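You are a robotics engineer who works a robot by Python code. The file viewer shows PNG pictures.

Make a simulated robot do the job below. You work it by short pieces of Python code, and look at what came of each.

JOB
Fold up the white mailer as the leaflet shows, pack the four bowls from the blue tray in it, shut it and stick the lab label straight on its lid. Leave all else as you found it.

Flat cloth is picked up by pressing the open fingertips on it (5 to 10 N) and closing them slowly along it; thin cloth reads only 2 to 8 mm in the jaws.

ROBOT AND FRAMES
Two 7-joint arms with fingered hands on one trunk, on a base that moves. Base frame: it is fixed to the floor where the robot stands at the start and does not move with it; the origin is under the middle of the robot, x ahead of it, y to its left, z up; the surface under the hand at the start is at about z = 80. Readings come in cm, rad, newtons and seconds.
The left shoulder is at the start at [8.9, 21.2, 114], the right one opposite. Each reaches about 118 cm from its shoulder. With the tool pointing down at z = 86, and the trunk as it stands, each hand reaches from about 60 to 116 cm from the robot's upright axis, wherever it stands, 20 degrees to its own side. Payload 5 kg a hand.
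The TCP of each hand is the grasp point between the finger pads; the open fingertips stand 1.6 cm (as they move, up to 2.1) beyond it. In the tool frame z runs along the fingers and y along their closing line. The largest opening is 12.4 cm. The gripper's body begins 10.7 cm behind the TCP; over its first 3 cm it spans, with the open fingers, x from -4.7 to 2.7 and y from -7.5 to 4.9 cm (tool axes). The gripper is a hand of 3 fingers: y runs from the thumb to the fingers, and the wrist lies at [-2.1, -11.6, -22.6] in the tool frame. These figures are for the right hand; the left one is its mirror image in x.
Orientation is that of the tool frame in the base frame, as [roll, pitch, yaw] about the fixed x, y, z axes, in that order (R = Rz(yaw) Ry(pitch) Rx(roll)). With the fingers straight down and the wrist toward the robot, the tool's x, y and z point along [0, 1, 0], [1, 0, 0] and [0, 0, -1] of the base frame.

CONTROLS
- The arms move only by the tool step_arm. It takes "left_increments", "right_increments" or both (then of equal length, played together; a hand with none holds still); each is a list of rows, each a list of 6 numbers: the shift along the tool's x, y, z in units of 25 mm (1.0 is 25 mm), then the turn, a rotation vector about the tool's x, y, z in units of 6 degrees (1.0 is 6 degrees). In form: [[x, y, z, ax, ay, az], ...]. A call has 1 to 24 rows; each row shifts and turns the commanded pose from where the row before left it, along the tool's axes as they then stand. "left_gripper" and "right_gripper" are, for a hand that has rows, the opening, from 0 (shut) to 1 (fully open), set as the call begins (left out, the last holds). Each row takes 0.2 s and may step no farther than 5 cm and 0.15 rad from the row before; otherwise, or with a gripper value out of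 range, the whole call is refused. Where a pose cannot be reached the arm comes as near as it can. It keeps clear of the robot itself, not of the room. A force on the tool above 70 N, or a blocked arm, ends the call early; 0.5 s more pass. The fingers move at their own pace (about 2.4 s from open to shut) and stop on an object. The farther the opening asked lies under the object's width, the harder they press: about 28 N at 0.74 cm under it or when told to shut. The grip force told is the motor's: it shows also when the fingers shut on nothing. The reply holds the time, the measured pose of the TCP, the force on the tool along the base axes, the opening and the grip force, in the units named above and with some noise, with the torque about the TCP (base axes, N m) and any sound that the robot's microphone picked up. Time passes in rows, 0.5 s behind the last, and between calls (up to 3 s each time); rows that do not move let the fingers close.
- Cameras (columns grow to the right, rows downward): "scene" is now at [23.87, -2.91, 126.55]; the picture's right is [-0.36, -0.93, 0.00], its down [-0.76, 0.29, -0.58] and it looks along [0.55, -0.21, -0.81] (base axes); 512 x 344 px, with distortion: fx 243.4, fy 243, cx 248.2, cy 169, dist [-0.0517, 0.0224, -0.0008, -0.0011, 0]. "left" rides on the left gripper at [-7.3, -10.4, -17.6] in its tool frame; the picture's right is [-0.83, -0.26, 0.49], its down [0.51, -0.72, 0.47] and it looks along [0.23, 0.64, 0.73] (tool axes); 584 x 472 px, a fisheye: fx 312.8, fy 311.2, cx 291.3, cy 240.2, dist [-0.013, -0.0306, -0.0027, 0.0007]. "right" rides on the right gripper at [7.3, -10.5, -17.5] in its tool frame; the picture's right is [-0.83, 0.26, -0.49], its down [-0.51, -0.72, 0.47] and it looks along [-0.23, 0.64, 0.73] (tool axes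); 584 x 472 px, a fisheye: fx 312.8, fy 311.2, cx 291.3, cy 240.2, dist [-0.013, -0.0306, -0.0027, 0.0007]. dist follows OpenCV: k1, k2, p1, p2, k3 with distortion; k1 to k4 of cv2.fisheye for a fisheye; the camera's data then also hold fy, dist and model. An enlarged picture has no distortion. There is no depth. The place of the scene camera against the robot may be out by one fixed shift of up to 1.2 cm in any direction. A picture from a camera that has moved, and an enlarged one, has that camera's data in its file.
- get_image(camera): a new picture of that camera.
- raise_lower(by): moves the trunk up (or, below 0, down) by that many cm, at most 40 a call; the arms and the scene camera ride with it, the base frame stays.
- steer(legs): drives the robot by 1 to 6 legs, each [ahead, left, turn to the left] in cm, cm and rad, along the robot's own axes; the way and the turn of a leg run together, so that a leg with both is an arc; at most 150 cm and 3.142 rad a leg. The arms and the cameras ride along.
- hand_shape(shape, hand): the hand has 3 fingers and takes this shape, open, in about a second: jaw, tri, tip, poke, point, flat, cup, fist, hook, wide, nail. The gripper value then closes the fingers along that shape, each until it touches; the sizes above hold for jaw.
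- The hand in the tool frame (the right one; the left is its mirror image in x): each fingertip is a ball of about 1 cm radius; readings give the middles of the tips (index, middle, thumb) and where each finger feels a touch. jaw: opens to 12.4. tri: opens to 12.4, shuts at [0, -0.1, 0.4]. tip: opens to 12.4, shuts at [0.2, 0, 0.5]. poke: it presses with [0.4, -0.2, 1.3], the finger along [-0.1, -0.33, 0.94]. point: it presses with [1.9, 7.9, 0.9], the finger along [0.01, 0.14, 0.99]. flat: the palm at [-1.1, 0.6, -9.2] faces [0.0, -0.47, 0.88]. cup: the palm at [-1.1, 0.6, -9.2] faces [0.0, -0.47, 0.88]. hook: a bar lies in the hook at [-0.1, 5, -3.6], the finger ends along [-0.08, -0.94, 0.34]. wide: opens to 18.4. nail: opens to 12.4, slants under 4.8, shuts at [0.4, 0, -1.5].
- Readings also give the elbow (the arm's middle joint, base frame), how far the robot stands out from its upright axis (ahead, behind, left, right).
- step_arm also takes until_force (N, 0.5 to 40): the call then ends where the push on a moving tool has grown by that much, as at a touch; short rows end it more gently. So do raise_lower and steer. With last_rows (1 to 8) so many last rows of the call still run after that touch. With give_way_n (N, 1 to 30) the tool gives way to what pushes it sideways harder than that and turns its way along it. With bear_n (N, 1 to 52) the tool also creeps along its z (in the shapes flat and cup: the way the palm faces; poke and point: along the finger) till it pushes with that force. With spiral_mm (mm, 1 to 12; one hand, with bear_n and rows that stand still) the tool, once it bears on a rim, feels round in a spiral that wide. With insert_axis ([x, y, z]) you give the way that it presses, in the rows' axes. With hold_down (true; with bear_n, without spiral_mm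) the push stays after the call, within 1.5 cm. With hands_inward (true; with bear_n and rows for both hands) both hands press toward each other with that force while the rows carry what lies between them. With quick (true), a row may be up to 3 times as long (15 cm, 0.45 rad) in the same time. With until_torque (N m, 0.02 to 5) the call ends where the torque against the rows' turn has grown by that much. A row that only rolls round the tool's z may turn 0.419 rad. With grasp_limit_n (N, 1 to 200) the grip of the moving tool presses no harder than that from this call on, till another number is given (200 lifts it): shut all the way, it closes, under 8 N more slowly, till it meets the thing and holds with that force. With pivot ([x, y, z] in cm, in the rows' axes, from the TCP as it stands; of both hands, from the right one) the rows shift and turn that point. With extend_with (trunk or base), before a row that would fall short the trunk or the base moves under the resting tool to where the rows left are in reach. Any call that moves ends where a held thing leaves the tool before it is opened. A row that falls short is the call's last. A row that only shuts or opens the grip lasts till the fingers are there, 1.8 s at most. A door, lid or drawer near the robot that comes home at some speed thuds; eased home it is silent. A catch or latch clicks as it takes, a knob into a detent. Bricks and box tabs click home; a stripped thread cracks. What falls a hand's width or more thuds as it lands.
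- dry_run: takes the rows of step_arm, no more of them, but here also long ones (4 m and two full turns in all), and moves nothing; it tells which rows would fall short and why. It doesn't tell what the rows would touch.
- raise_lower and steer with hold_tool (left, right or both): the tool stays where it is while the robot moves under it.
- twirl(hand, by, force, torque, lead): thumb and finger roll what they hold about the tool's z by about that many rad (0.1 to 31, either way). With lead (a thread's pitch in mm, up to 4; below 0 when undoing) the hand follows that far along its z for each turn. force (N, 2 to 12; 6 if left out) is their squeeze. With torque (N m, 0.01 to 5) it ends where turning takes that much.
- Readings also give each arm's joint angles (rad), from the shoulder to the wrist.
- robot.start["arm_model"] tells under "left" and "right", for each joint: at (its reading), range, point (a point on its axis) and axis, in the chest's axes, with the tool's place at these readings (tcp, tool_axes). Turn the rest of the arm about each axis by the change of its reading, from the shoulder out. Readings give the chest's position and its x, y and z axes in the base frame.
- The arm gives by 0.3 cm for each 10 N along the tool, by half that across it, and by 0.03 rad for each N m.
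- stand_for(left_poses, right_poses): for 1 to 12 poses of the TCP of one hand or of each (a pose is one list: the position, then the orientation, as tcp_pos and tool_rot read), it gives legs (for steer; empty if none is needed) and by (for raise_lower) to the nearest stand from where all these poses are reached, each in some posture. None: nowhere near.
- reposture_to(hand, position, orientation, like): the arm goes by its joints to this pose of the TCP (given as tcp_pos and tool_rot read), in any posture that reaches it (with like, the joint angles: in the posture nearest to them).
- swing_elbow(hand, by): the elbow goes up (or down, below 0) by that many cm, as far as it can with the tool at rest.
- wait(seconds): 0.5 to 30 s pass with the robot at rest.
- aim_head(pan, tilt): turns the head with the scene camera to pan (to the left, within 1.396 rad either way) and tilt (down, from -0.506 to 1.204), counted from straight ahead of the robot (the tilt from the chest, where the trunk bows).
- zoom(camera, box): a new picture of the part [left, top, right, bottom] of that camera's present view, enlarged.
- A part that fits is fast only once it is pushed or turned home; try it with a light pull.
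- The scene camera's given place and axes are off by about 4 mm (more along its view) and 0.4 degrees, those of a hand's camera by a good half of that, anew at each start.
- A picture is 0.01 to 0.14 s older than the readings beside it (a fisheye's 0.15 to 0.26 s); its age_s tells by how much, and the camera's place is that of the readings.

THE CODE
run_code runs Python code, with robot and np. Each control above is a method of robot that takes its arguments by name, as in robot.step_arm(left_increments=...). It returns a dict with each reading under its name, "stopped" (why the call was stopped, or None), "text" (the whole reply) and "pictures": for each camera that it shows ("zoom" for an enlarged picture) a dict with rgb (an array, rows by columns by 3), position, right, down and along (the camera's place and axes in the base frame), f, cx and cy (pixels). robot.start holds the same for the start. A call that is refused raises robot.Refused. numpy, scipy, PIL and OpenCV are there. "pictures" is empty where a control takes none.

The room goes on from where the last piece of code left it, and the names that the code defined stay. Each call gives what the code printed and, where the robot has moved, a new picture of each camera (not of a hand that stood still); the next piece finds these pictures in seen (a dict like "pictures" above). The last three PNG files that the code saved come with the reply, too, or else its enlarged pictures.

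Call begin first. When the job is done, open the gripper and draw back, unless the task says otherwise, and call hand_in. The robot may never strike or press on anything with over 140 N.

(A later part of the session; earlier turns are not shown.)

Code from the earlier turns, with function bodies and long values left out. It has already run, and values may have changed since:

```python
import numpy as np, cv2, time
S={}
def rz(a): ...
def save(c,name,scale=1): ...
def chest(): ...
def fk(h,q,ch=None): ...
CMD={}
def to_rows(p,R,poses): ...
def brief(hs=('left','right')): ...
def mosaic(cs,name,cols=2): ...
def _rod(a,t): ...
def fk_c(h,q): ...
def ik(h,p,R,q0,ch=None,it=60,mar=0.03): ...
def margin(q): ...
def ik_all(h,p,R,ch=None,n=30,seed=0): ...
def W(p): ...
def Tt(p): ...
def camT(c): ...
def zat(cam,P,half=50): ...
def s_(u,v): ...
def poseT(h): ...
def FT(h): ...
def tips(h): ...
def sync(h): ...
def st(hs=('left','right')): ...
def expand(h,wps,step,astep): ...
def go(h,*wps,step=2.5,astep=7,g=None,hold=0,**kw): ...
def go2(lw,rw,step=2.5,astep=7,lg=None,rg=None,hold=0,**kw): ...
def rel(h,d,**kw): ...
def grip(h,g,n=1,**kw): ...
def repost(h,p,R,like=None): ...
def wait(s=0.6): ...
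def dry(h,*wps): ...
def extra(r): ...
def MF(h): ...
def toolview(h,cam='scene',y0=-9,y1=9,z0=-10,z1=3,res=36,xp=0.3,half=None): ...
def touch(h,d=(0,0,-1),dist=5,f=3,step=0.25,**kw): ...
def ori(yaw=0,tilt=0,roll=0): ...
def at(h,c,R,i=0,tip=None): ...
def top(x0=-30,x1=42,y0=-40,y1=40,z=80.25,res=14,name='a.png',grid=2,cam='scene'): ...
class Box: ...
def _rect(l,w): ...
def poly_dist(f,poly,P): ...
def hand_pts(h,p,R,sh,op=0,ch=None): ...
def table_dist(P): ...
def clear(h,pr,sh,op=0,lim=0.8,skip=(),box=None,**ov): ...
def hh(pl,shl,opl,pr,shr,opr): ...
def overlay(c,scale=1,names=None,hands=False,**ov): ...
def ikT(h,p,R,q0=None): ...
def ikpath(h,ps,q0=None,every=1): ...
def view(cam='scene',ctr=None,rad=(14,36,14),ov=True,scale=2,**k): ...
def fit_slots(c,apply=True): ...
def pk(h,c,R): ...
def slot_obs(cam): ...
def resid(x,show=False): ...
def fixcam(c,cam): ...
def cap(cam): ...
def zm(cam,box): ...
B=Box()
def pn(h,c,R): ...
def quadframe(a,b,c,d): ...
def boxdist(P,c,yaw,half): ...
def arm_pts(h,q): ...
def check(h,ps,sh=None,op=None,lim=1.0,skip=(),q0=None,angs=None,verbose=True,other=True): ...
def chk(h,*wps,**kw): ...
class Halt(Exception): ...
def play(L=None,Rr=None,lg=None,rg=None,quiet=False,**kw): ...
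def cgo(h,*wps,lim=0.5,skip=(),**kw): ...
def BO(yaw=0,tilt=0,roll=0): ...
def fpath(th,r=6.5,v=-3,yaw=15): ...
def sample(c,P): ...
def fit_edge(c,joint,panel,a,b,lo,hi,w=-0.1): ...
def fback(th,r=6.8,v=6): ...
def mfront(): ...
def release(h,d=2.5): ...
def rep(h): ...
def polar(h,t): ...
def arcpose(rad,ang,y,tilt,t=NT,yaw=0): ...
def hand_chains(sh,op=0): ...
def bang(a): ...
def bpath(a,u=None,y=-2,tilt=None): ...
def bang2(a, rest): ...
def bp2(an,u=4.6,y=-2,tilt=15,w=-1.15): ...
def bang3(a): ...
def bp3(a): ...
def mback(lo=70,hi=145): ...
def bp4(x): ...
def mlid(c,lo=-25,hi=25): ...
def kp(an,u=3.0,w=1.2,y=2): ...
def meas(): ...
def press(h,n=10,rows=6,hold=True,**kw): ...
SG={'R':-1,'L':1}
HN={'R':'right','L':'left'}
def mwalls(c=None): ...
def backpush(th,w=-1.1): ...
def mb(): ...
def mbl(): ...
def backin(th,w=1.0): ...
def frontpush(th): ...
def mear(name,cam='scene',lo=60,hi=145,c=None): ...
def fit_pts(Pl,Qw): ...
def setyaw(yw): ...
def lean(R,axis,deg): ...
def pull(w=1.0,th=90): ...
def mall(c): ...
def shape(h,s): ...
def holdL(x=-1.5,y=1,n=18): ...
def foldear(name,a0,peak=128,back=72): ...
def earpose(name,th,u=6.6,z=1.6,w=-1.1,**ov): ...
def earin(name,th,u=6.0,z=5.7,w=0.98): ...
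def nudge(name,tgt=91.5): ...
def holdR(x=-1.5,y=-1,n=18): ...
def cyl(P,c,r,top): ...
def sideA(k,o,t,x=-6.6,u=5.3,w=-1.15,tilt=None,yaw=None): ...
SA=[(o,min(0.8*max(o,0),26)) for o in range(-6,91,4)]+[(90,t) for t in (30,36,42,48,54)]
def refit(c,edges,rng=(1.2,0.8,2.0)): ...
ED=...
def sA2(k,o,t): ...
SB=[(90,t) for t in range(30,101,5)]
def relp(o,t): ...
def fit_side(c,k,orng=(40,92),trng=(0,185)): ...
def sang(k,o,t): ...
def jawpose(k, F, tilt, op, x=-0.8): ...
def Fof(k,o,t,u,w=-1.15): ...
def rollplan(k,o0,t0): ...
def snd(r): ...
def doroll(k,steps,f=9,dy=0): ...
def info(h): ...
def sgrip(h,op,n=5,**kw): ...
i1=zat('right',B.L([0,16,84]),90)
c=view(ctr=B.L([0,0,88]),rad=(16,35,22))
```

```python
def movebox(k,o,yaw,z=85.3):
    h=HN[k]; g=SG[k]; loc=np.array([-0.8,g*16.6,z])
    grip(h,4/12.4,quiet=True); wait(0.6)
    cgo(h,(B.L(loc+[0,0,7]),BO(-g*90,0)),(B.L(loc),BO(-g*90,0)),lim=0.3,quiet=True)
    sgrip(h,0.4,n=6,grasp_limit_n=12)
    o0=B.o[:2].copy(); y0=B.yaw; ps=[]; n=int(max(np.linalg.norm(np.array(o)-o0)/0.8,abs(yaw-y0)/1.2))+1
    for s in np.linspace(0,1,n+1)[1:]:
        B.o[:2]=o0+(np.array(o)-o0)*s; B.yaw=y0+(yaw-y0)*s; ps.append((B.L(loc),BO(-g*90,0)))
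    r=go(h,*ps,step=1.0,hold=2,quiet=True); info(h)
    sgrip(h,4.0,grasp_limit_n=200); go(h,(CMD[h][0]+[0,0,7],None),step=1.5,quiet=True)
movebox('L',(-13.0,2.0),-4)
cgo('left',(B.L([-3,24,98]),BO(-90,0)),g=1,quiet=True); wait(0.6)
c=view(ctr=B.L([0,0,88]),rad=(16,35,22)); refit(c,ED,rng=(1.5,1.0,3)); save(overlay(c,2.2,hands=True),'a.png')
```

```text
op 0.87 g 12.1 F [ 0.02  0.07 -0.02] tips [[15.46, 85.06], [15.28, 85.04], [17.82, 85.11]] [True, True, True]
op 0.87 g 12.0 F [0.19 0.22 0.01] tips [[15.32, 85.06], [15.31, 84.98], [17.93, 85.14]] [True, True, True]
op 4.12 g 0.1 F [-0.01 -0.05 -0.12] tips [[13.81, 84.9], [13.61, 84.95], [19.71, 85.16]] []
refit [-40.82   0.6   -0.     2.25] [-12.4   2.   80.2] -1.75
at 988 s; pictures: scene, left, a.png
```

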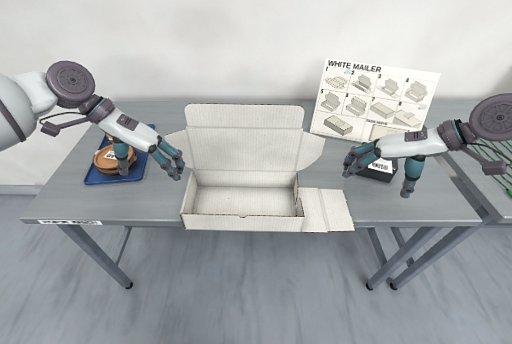

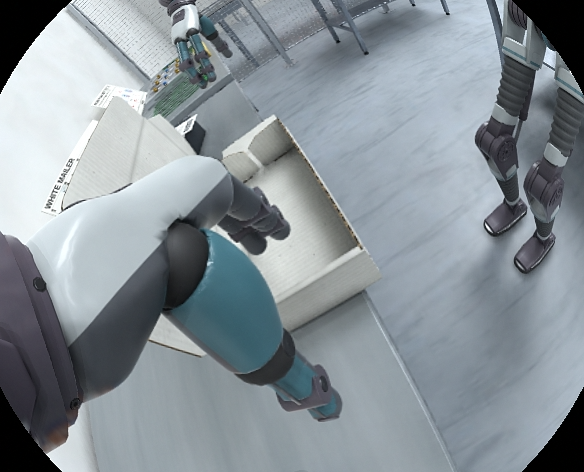

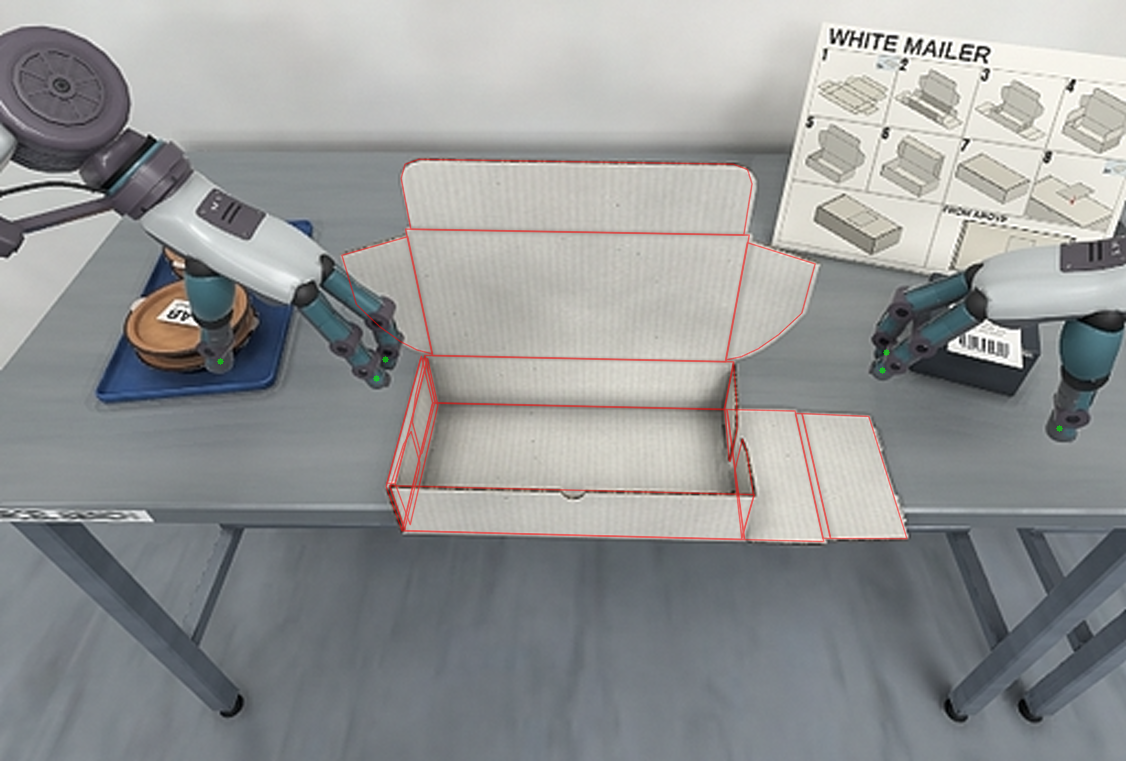

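```python
import inspect
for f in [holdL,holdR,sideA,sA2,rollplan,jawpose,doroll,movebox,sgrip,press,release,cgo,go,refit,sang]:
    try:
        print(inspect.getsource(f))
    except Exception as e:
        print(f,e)
print(SA,SB)
print(B.a)
st()
```

```text
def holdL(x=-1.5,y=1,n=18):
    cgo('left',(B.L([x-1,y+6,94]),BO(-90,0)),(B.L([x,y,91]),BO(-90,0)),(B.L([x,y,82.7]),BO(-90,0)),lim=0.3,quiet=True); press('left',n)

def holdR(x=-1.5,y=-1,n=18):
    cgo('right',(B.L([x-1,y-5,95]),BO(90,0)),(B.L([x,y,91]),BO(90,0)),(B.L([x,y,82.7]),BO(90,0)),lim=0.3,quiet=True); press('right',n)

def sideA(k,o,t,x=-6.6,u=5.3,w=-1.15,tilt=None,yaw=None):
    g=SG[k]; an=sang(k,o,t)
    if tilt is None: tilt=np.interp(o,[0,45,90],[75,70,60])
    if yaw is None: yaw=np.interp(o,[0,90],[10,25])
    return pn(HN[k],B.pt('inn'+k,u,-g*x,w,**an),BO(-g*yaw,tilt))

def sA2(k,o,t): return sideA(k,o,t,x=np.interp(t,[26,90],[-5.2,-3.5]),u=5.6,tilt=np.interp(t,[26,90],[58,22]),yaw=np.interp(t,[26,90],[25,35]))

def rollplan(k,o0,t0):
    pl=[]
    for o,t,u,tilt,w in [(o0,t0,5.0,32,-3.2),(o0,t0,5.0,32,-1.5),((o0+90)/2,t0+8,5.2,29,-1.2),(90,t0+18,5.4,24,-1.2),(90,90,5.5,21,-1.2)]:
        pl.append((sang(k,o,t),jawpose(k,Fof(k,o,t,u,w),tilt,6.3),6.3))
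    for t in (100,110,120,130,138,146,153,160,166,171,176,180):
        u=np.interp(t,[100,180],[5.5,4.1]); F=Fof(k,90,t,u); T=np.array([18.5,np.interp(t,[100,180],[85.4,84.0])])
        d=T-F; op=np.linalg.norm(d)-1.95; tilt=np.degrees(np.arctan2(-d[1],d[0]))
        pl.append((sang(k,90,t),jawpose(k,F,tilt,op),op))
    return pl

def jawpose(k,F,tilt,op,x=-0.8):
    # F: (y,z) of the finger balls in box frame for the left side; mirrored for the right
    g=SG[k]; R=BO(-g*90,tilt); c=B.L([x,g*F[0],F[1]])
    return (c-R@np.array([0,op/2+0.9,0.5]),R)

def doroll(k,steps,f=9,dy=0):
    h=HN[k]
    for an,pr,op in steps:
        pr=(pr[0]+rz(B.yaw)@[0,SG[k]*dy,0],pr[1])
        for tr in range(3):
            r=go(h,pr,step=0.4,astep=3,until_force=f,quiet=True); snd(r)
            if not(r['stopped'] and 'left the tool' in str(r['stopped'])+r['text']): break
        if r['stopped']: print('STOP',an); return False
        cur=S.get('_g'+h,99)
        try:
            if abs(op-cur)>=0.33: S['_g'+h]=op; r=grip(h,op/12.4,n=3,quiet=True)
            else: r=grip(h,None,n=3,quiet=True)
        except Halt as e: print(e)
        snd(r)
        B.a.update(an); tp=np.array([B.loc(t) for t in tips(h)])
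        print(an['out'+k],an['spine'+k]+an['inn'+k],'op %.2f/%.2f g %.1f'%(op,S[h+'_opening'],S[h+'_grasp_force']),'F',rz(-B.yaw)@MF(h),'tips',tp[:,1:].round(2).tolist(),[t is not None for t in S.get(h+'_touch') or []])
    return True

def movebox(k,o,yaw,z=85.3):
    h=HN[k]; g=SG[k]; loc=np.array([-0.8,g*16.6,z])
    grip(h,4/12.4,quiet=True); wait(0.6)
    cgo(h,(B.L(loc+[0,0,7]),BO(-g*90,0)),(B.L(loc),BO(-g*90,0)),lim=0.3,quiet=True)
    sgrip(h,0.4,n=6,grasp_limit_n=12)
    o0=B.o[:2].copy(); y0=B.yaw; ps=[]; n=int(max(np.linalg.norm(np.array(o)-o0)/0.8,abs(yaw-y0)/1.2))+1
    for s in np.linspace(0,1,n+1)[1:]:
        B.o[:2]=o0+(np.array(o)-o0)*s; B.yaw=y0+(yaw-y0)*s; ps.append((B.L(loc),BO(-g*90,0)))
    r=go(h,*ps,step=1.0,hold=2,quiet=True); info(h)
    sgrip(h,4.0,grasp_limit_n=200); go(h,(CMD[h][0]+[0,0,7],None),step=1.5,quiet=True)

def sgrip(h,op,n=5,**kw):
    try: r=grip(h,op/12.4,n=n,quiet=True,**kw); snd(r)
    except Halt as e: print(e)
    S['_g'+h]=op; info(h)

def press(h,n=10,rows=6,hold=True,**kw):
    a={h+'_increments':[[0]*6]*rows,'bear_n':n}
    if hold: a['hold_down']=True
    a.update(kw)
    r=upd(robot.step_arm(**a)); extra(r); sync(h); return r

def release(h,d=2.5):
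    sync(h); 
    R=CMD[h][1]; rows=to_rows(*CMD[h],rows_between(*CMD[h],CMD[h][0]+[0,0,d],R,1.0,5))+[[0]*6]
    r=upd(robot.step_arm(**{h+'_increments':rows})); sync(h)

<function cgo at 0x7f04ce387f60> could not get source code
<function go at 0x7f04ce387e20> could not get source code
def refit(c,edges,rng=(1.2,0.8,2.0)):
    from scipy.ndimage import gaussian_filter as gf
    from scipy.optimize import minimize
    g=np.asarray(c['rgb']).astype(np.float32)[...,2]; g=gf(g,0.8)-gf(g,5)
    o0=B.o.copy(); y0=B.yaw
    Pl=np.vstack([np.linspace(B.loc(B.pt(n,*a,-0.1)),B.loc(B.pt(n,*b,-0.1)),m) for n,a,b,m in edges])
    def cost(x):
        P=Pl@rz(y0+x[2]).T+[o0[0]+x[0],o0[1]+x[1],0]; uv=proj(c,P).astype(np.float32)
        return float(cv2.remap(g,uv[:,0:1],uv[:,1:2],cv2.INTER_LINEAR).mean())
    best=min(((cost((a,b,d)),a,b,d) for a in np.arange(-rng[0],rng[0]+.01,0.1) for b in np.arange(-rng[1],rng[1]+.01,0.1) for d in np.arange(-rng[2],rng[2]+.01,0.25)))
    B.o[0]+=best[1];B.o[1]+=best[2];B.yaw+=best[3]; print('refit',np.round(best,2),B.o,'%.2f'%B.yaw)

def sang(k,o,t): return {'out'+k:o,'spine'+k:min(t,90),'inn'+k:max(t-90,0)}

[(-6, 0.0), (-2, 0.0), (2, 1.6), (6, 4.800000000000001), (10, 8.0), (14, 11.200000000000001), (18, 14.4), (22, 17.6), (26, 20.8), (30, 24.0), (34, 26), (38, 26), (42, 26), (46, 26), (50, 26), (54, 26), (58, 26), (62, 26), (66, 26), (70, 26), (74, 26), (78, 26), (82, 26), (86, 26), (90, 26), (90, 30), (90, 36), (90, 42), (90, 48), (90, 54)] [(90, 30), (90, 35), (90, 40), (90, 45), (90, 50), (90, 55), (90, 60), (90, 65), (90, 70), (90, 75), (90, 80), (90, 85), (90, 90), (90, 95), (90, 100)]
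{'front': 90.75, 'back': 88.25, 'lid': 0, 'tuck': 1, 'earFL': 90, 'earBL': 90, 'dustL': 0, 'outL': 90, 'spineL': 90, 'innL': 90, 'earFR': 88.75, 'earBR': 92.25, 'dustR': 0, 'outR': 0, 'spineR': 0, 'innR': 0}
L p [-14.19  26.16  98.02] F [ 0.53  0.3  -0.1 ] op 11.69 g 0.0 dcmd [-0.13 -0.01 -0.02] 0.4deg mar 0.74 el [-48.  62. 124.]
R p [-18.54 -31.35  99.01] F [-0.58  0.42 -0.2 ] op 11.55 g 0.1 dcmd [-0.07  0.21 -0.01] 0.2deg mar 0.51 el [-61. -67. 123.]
at 988 s; pictures: none, as the robot has not moved
```

```python
import subprocess
print(subprocess.run('ls; cat lib*.py | head -c 15000',shell=True,capture_output=True,text=True).stdout)
c=cap('scene')
im=overlay(c,2)
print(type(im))
```

```text
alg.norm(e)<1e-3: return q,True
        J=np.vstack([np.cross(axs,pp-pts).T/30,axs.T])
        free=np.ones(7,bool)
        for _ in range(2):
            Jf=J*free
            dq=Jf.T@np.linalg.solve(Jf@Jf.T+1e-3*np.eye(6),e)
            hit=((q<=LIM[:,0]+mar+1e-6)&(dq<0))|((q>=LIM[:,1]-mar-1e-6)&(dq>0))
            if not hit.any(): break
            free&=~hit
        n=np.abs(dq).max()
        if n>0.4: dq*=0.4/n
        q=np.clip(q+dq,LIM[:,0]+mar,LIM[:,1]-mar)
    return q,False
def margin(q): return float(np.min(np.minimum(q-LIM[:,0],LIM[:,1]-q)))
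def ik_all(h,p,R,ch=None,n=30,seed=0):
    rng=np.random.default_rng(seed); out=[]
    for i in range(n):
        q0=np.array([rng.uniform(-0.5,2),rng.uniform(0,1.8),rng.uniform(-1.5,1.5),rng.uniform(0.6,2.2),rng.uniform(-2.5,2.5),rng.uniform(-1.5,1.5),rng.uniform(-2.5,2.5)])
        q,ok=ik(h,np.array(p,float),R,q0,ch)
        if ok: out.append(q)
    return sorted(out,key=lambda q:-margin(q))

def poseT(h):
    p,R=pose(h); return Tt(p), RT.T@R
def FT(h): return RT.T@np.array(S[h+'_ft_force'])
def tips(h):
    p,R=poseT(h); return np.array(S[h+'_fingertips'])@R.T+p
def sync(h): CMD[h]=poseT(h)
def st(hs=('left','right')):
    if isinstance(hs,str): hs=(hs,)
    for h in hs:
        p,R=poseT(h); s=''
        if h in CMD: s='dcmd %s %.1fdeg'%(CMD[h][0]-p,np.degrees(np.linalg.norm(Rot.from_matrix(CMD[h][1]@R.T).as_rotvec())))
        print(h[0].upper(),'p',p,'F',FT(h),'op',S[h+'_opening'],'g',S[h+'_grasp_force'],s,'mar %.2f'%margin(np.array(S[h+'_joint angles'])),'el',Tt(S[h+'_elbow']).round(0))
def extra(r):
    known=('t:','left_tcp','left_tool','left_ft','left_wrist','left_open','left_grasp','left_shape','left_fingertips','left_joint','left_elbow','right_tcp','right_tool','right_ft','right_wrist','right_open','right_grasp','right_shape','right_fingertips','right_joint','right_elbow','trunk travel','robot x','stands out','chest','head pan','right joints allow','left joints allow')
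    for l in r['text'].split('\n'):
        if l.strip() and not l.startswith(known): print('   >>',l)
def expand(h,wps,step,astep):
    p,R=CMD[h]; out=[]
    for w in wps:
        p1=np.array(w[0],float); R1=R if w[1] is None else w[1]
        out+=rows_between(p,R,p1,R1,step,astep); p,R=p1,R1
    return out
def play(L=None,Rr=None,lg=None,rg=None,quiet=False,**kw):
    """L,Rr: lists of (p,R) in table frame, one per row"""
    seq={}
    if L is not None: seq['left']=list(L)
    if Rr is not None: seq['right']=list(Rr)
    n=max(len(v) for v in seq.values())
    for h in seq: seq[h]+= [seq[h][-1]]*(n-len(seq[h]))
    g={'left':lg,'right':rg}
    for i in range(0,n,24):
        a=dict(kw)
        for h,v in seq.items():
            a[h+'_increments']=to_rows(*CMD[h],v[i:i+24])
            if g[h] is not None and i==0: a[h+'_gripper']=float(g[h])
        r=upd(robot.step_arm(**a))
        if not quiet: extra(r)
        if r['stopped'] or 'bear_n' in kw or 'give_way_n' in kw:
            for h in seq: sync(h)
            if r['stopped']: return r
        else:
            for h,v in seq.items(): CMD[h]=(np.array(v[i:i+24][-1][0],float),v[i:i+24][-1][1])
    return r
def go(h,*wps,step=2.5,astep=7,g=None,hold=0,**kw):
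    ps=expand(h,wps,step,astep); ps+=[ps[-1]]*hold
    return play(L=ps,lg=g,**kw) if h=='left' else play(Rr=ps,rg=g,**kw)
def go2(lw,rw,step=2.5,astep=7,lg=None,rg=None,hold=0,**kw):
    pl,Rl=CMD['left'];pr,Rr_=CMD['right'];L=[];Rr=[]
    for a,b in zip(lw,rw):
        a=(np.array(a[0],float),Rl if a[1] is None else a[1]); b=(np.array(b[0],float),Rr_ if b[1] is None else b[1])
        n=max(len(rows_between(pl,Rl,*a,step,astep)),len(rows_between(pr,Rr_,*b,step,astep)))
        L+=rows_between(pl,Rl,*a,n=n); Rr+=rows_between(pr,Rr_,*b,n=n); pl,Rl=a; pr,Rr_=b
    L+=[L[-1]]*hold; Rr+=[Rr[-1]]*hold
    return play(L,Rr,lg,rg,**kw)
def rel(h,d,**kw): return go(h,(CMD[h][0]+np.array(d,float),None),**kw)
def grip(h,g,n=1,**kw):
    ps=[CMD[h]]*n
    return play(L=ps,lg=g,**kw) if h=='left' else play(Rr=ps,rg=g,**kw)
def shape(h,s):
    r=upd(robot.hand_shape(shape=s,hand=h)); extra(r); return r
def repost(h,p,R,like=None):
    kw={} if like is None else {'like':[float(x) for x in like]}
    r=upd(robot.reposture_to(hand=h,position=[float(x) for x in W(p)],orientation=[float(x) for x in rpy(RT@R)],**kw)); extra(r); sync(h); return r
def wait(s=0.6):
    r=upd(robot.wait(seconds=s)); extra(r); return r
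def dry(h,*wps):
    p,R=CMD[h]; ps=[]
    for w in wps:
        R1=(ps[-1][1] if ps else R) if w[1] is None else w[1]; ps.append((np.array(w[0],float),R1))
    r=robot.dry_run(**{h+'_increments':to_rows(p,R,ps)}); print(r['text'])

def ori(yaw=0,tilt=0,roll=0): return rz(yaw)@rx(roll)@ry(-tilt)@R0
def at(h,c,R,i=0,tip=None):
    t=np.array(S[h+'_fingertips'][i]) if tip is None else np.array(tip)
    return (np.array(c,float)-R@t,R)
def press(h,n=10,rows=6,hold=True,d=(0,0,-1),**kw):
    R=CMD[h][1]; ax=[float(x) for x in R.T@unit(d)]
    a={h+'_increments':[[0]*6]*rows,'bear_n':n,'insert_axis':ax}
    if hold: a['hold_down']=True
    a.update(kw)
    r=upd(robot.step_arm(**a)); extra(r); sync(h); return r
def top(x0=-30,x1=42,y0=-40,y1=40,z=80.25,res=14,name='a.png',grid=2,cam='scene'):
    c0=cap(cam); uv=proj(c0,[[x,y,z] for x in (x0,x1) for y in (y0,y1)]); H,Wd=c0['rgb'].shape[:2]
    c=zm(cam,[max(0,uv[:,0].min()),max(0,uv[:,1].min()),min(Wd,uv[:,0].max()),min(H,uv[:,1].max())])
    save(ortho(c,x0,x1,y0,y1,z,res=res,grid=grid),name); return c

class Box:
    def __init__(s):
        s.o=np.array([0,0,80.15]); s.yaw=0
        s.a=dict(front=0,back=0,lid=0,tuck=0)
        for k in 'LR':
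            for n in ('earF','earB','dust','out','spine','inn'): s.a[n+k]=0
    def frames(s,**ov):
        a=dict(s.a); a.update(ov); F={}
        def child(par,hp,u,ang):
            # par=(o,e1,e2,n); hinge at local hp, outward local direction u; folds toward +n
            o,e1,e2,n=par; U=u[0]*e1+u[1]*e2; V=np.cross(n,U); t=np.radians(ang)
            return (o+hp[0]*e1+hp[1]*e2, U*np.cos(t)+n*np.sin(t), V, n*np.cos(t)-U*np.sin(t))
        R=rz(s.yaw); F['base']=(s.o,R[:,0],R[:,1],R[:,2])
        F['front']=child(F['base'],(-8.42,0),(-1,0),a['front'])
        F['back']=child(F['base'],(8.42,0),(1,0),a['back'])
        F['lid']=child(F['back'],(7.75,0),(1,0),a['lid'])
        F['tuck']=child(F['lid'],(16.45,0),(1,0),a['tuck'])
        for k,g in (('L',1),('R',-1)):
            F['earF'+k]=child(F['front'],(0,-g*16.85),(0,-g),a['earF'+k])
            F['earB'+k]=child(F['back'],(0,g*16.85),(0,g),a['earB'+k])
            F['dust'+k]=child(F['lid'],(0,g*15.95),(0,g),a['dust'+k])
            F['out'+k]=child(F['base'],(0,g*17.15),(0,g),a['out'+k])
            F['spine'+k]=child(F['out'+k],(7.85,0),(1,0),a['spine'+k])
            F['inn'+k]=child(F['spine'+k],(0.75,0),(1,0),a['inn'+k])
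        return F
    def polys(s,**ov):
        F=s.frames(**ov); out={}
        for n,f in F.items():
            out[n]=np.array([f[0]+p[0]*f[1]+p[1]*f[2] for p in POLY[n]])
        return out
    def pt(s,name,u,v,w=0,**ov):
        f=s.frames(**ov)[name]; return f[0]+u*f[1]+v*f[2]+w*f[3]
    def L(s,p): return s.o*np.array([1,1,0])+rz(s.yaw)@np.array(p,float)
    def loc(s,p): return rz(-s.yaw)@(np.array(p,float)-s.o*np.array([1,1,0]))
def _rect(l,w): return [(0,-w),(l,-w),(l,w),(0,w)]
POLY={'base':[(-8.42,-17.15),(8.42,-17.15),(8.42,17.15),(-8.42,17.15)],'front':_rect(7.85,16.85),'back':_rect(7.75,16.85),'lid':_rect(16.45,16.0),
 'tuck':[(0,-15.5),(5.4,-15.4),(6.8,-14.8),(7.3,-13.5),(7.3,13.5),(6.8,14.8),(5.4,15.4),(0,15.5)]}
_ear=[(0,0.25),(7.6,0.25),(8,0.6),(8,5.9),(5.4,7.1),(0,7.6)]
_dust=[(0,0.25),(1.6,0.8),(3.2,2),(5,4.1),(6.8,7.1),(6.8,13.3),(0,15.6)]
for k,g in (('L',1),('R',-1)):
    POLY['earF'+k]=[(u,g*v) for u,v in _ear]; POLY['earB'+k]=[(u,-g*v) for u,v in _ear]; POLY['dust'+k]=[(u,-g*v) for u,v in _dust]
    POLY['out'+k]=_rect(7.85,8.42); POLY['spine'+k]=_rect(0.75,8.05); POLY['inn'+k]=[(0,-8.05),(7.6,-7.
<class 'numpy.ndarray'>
at 990 s; pictures: none, as the robot has not moved
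```

```python
save(im,'a.png')
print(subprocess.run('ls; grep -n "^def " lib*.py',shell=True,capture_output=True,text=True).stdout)
```

```text
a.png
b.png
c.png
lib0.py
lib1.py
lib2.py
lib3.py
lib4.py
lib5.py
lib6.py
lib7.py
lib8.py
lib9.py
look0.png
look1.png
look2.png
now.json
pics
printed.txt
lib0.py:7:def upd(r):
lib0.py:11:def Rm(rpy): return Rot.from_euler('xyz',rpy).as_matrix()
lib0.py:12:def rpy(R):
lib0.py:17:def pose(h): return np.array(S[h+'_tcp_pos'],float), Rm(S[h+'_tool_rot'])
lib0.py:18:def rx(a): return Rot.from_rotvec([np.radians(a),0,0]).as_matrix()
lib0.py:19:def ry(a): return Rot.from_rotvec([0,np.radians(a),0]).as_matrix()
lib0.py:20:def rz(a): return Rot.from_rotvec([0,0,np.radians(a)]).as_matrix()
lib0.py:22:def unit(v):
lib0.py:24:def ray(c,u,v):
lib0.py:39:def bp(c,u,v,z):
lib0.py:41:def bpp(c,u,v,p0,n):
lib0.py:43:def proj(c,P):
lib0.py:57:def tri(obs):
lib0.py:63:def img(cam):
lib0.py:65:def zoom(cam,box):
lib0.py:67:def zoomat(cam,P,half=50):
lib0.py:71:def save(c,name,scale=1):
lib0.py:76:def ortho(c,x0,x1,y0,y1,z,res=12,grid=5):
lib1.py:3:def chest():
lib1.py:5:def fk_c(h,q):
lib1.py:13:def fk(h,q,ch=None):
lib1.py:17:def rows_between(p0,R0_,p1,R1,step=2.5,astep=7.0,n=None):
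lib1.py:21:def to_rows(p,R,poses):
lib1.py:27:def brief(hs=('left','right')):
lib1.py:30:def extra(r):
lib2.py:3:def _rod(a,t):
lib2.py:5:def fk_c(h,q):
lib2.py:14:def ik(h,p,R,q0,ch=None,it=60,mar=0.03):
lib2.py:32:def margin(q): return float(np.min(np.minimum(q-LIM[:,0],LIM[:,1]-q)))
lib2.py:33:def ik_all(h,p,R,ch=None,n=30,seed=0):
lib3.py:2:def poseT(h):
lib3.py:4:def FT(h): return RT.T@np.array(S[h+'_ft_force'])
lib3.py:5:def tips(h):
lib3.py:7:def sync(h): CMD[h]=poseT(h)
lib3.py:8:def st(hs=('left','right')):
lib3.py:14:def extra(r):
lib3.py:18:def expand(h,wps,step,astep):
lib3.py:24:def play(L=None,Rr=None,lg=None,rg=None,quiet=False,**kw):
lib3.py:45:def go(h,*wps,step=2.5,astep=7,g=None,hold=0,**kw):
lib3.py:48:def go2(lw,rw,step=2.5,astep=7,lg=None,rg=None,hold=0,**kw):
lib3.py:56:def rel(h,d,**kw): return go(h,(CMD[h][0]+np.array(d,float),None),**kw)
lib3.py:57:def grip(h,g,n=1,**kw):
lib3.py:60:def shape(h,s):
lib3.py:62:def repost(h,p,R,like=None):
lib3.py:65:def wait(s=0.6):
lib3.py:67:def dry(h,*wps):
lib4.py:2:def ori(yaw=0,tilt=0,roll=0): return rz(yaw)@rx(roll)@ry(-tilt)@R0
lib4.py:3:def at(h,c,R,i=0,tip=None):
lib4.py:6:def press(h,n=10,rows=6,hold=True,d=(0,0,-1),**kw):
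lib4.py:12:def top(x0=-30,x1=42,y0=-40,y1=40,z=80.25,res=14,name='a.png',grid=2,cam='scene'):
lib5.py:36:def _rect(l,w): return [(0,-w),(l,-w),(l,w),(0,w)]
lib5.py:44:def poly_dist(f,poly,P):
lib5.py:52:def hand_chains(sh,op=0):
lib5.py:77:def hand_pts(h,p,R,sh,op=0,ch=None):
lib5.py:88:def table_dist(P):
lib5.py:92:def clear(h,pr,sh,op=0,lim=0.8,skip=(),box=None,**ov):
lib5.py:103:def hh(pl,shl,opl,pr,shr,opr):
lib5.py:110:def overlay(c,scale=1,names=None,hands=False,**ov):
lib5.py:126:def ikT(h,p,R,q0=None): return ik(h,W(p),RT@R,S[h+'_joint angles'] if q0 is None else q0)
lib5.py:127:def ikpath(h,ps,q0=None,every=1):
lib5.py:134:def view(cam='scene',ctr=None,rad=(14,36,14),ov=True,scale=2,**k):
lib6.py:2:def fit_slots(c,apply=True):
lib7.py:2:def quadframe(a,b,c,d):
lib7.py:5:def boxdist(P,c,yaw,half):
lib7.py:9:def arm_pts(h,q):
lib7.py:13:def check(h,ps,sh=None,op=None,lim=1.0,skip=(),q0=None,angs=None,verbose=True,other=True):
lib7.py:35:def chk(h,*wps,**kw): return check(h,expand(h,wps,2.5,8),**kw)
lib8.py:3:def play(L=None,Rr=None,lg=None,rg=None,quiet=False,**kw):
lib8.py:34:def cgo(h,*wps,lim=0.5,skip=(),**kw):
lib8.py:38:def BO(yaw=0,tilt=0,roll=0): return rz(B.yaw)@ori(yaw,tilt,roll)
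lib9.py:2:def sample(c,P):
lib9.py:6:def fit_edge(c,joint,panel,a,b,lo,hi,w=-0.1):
at 990 s; pictures: a.png
```

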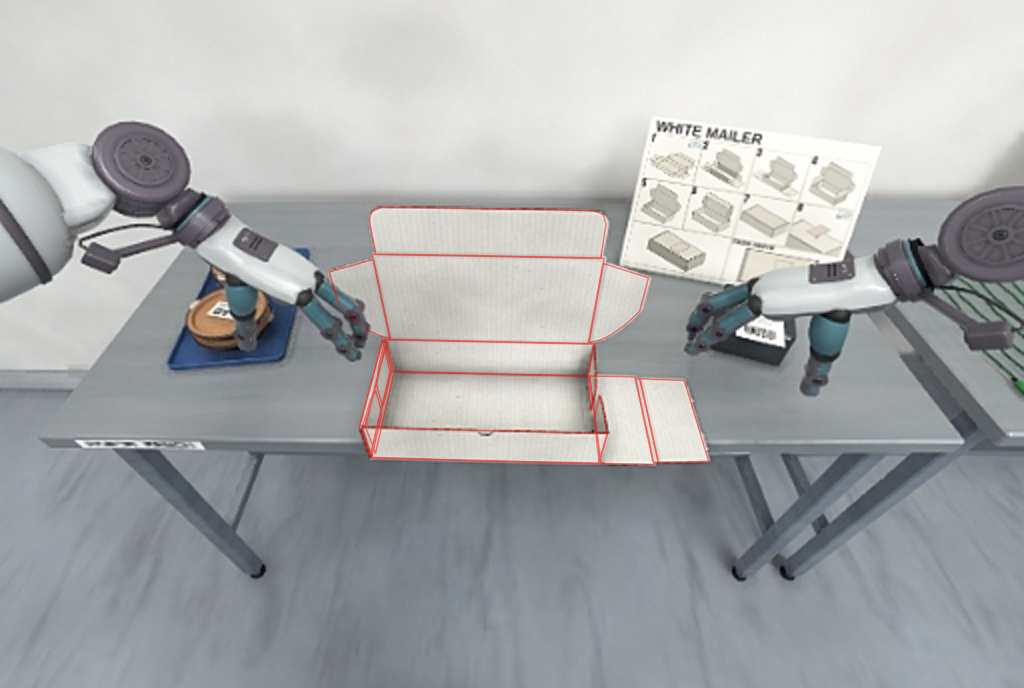

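```python
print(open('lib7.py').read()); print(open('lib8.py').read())
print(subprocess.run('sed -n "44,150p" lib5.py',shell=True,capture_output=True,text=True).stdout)
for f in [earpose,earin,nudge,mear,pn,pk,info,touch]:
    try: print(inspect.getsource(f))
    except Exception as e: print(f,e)
```

```text
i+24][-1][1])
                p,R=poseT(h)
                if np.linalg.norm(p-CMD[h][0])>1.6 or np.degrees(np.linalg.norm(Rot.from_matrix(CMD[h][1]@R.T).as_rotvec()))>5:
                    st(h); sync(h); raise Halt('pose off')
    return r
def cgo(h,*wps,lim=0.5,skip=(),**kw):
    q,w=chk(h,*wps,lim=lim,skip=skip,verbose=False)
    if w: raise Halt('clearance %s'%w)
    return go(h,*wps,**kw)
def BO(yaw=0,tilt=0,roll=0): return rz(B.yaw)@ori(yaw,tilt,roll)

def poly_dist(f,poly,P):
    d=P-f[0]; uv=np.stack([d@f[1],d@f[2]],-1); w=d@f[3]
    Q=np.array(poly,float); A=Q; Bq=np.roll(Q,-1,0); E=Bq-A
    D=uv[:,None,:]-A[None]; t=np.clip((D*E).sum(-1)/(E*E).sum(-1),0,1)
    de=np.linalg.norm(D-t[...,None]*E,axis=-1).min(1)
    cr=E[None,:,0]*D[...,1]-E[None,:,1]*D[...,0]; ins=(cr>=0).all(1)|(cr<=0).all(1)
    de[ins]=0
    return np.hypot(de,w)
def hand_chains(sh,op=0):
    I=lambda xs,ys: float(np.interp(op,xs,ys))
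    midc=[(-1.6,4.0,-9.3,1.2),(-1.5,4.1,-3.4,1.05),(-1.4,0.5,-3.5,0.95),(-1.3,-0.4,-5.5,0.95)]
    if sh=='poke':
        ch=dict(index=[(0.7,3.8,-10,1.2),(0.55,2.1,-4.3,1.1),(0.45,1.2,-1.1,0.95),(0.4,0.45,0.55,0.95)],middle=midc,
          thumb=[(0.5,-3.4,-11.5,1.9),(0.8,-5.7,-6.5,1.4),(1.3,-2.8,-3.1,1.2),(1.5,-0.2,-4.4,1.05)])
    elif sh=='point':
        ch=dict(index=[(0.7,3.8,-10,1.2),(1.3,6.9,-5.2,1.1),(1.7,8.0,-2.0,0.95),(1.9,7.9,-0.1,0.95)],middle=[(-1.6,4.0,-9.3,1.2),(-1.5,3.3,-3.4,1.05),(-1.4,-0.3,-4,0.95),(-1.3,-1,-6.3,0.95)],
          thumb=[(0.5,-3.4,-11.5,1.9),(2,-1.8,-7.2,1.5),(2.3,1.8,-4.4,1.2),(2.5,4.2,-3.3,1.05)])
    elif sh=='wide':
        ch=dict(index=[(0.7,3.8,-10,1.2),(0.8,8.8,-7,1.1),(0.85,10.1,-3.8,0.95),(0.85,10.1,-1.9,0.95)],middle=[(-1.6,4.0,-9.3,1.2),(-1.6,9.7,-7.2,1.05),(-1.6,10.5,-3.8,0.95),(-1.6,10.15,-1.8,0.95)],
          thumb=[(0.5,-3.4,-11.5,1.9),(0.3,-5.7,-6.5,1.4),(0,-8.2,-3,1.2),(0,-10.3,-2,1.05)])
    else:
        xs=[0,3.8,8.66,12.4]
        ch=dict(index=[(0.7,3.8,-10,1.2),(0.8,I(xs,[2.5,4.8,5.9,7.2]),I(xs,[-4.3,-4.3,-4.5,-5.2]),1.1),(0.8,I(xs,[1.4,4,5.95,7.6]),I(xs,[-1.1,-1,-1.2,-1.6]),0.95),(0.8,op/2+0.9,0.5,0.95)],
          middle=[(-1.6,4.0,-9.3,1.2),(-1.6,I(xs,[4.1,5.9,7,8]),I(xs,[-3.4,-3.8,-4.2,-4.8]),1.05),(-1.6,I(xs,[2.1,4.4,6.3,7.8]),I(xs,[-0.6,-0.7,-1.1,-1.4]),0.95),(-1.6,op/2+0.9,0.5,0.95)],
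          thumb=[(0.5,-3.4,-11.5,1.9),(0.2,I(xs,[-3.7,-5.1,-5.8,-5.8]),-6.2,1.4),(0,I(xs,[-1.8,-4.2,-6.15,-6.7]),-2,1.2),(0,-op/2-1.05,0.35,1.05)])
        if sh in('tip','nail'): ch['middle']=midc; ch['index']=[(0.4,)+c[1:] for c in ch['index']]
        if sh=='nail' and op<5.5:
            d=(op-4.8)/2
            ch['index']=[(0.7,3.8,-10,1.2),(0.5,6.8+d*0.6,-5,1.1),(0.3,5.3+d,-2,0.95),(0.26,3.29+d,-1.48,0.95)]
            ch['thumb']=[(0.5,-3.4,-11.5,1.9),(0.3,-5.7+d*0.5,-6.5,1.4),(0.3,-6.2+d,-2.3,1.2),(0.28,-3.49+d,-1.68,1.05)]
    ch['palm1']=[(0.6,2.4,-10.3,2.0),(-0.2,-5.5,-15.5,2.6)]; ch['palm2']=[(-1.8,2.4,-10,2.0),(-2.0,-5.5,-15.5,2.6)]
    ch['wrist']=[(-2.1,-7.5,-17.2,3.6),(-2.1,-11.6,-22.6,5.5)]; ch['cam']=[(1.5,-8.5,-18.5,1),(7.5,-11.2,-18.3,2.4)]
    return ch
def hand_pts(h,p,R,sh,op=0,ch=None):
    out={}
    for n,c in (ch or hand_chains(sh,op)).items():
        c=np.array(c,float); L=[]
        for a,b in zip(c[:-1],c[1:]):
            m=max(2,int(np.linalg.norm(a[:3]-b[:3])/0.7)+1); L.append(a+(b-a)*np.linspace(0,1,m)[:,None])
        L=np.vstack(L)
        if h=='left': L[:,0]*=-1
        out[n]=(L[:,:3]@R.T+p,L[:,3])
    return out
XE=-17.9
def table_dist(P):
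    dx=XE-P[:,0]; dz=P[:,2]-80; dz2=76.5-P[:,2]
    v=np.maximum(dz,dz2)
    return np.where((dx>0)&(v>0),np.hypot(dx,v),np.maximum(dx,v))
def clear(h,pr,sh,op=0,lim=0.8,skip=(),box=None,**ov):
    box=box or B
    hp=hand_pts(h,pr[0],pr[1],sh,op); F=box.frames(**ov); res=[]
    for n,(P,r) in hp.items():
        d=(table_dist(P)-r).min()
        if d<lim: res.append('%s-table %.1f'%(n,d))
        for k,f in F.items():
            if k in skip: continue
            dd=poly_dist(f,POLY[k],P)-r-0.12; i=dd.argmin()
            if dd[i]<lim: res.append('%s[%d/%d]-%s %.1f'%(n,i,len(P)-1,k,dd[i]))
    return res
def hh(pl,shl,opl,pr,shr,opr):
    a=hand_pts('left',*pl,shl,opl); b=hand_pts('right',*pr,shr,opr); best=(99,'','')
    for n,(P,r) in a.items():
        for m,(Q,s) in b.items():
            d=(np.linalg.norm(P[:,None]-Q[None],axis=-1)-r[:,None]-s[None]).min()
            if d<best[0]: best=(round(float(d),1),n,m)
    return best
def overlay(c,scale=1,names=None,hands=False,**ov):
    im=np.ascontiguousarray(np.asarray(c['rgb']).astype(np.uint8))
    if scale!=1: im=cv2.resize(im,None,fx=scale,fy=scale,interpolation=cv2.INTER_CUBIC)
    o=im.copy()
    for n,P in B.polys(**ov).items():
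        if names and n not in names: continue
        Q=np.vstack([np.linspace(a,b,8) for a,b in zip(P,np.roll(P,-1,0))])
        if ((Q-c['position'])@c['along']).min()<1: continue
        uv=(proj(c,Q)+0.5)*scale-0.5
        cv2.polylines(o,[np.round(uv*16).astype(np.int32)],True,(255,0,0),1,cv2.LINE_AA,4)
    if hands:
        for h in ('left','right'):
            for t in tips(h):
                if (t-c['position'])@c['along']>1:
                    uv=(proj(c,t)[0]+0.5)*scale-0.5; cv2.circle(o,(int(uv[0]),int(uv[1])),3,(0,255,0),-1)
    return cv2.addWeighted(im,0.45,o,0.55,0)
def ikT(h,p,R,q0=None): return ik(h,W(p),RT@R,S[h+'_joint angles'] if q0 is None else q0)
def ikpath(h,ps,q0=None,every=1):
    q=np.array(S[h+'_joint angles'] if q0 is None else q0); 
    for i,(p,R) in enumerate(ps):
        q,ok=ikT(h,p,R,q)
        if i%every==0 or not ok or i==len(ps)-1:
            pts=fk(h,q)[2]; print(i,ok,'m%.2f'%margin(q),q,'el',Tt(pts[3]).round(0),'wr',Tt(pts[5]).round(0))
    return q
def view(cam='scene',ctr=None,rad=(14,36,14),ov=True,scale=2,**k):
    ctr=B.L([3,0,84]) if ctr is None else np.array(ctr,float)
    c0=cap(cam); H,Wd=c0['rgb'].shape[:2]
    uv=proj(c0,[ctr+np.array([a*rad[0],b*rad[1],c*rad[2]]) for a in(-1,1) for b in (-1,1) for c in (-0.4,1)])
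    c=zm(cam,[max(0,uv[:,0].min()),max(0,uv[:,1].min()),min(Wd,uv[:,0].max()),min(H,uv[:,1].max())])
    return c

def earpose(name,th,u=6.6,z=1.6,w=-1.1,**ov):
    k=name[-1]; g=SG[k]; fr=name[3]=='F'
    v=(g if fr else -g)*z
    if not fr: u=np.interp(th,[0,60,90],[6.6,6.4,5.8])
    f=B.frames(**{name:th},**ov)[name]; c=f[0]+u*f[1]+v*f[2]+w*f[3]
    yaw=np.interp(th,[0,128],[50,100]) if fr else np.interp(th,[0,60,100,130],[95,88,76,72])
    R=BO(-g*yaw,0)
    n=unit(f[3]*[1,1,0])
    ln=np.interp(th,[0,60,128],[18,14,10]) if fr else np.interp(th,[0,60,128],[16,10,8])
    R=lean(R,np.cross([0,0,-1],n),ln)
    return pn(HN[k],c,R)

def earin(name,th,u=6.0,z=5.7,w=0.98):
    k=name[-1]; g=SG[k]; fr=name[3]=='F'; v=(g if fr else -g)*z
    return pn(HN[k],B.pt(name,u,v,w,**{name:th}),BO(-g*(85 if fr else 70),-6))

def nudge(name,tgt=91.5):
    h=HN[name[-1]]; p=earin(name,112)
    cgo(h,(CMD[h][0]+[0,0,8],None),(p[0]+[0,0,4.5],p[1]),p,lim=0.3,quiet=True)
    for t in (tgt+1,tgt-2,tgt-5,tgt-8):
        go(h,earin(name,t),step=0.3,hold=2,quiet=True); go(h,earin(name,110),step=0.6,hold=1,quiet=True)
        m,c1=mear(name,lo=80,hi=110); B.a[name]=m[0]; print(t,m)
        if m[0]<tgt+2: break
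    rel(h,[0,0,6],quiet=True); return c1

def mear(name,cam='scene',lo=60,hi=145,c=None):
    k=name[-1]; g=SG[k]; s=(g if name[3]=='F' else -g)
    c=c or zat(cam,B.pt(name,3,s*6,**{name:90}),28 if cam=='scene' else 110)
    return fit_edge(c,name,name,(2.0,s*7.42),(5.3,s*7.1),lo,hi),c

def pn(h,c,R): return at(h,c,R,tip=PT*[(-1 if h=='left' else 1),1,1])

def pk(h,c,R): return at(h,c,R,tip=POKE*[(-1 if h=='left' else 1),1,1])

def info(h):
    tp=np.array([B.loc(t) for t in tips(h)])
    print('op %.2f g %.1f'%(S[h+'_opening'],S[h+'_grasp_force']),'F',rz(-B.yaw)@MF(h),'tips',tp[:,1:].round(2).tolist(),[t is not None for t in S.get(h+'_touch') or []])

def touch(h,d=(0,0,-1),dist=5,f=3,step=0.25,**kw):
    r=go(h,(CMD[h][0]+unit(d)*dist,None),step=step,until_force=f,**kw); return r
at 990 s; pictures: none, as the robot has not moved
```

```python
for x in (-5.8,-6.2,-6.5):
    print('x',x)
    for a in [(-10,0),(-6,0),(-2,0),(2,1.6),(6,4.8),(10,8)]:
        p=sideA('R',*a,x=x)
        print(a,p[0].round(1),clear('right',p,'point',lim=0.7,skip=('innR',),**sang('R',max(a[0],0),a[1])))
m1,c1=mear('earFR',lo=80,hi=110); m2,c2=mear('earBR',lo=80,hi=110); print(m1,m2)
c=zat('scene',B.L([0,-20,82]),60)
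save(overlay(c),'a.png')
save(overlay(cap('right'),2),'b.png')
```

```text
x -5.8
(-10, 0) [-20.8 -30.6  69. ] ['index-table 0.3']
(-6, 0) [-20.8 -30.8  69.9] ['index-table 0.3']
(-2, 0) [-20.8 -31.   70.9] ['index-table 0.3']
(2, 1.6) [-20.8 -31.1  72.1] ['index-table 0.3']
(6, 4.8) [-20.9 -31.1  73.4] ['index-table 0.7']
(10, 8) [-20.9 -31.   74.7] []
x -6.2
(-10, 0) [-21.2 -30.6  69. ] ['index-table 0.7']
(-6, 0) [-21.2 -30.8  69.9] ['index-table 0.7']
(-2, 0) [-21.2 -31.   70.9] ['index-table 0.7']
(2, 1.6) [-21.2 -31.1  72.1] ['index-table 0.7']
(6, 4.8) [-21.3 -31.1  73.4] []
(10, 8) [-21.3 -31.   74.7] []
x -6.5
(-10, 0) [-21.5 -30.6  69. ] []
(-6, 0) [-21.5 -30.8  69.9] []
(-2, 0) [-21.5 -30.9  70.9] []
(2, 1.6) [-21.5 -31.1  72.1] []
(6, 4.8) [-21.6 -31.1  73.4] []
(10, 8) [-21.6 -31.   74.7] []
(88.25, -62.1) (91.75, -50.6)
at 993 s; pictures: a.png, b.png
```

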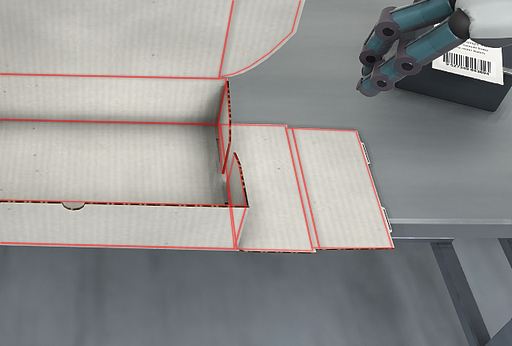

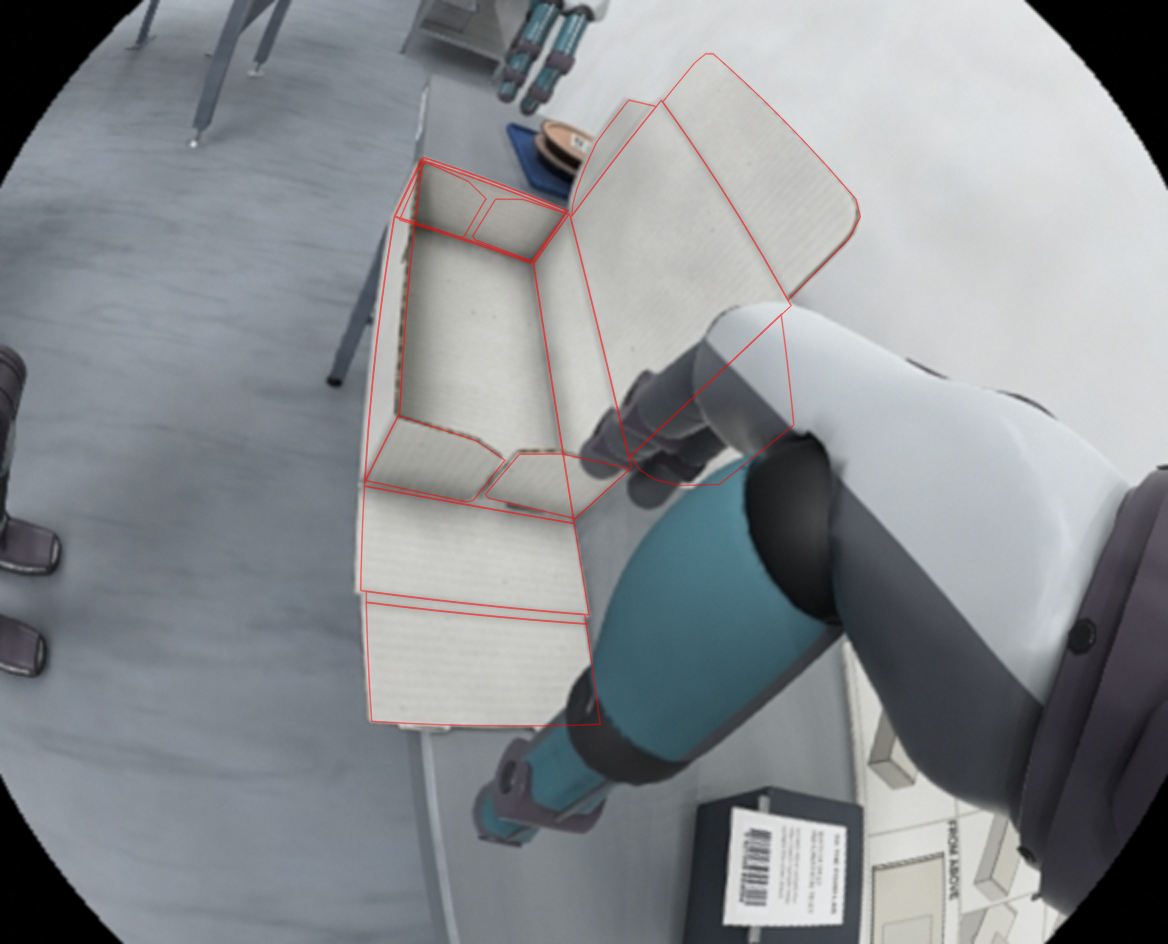

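```python
k='R';h='right'
holdL(-1,6,18); st('left')
shape(h,'flat'); shape(h,'point')
p=sideA(k,-10,0,x=-6.1)
wps=[(B.L([-22,-36,88]),BO(25,40)),(p[0]+[-6,0,0],p[1]),p]
q,w=chk(h,*wps,lim=0.5,verbose=False); print(q,w)
path=[sideA(k,*a,x=-6.1) for a in SA[:25]]+[sA2(k,*a) for a in SB]
q2=ikpath(h,path,q0=q,every=4)
```

```text
>> left_still pressing with: 18
   >> left_touch: [-, [1.03, 7.43, 1.59], [0.02, -7.42, 1.1]]
L p [-13.18   8.07  81.63] F [-2.38  3.81 19.1 ] op 11.59 g 0.1 dcmd [0. 0. 0.] 0.0deg mar 0.83 el [-38.  53. 116.]
   >> left_still pressing with: 18
   >> left_touch: [-, [1.09, 7.41, 1.64], [-0.01, -7.24, 1.1]]
   >> left_still pressing with: 18
   >> left_touch: [-, [1.1, 7.46, 1.51], [-0.47, -7.84, 1.12]]
[ 0.72  0.92 -1.47  1.49  1.41  1.45 -0.5 ] {}
0 True m0.57 [ 0.72  0.94 -1.46  1.52  1.42  1.44 -0.51] el [-62. -57. 100.] wr [-45. -36.  65.]
4 True m0.63 [ 0.74  1.04 -1.46  1.66  1.44  1.38 -0.54] el [-63. -60. 103.] wr [-45. -37.  70.]
8 True m0.69 [ 0.77  1.12 -1.45  1.82  1.46  1.29 -0.6 ] el [-63. -62. 107.] wr [-45. -37.  76.]
12 True m0.58 [ 0.8   1.16 -1.45  1.93  1.49  1.21 -0.65] el [-63. -63. 109.] wr [-45. -35.  80.]
16 True m0.49 [ 0.83  1.18 -1.45  2.03  1.55  1.11 -0.72] el [-63. -64. 110.] wr [-45. -33.  84.]
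20 True m0.41 [ 0.86  1.18 -1.44  2.1   1.63  1.01 -0.8 ] el [-63. -64. 110.] wr [-45. -31.  86.]
24 True m0.37 [ 0.89  1.16 -1.44  2.15  1.72  0.93 -0.89] el [-62. -63. 110.] wr [-44. -29.  88.]
28 True m0.27 [ 0.99  1.2  -1.43  2.24  2.09  0.73 -1.14] el [-61. -64. 112.] wr [-42. -28.  94.]
32 True m0.23 [ 1.13  1.21 -1.49  2.28  2.52  0.63 -1.44] el [-59. -64. 114.] wr [-40. -27.  98.]
36 True m0.03 [ 1.71  1.16 -2.04  2.28  2.83  0.63 -1.5 ] el [-52. -63. 122.] wr [-37. -27. 102.]
39 True m0.06 [ 1.93  1.07 -2.29  2.26  2.81  0.64 -1.37] el [-48. -62. 126.] wr [-36. -26. 102.]
at 1003 s; pictures: scene, right, left
```

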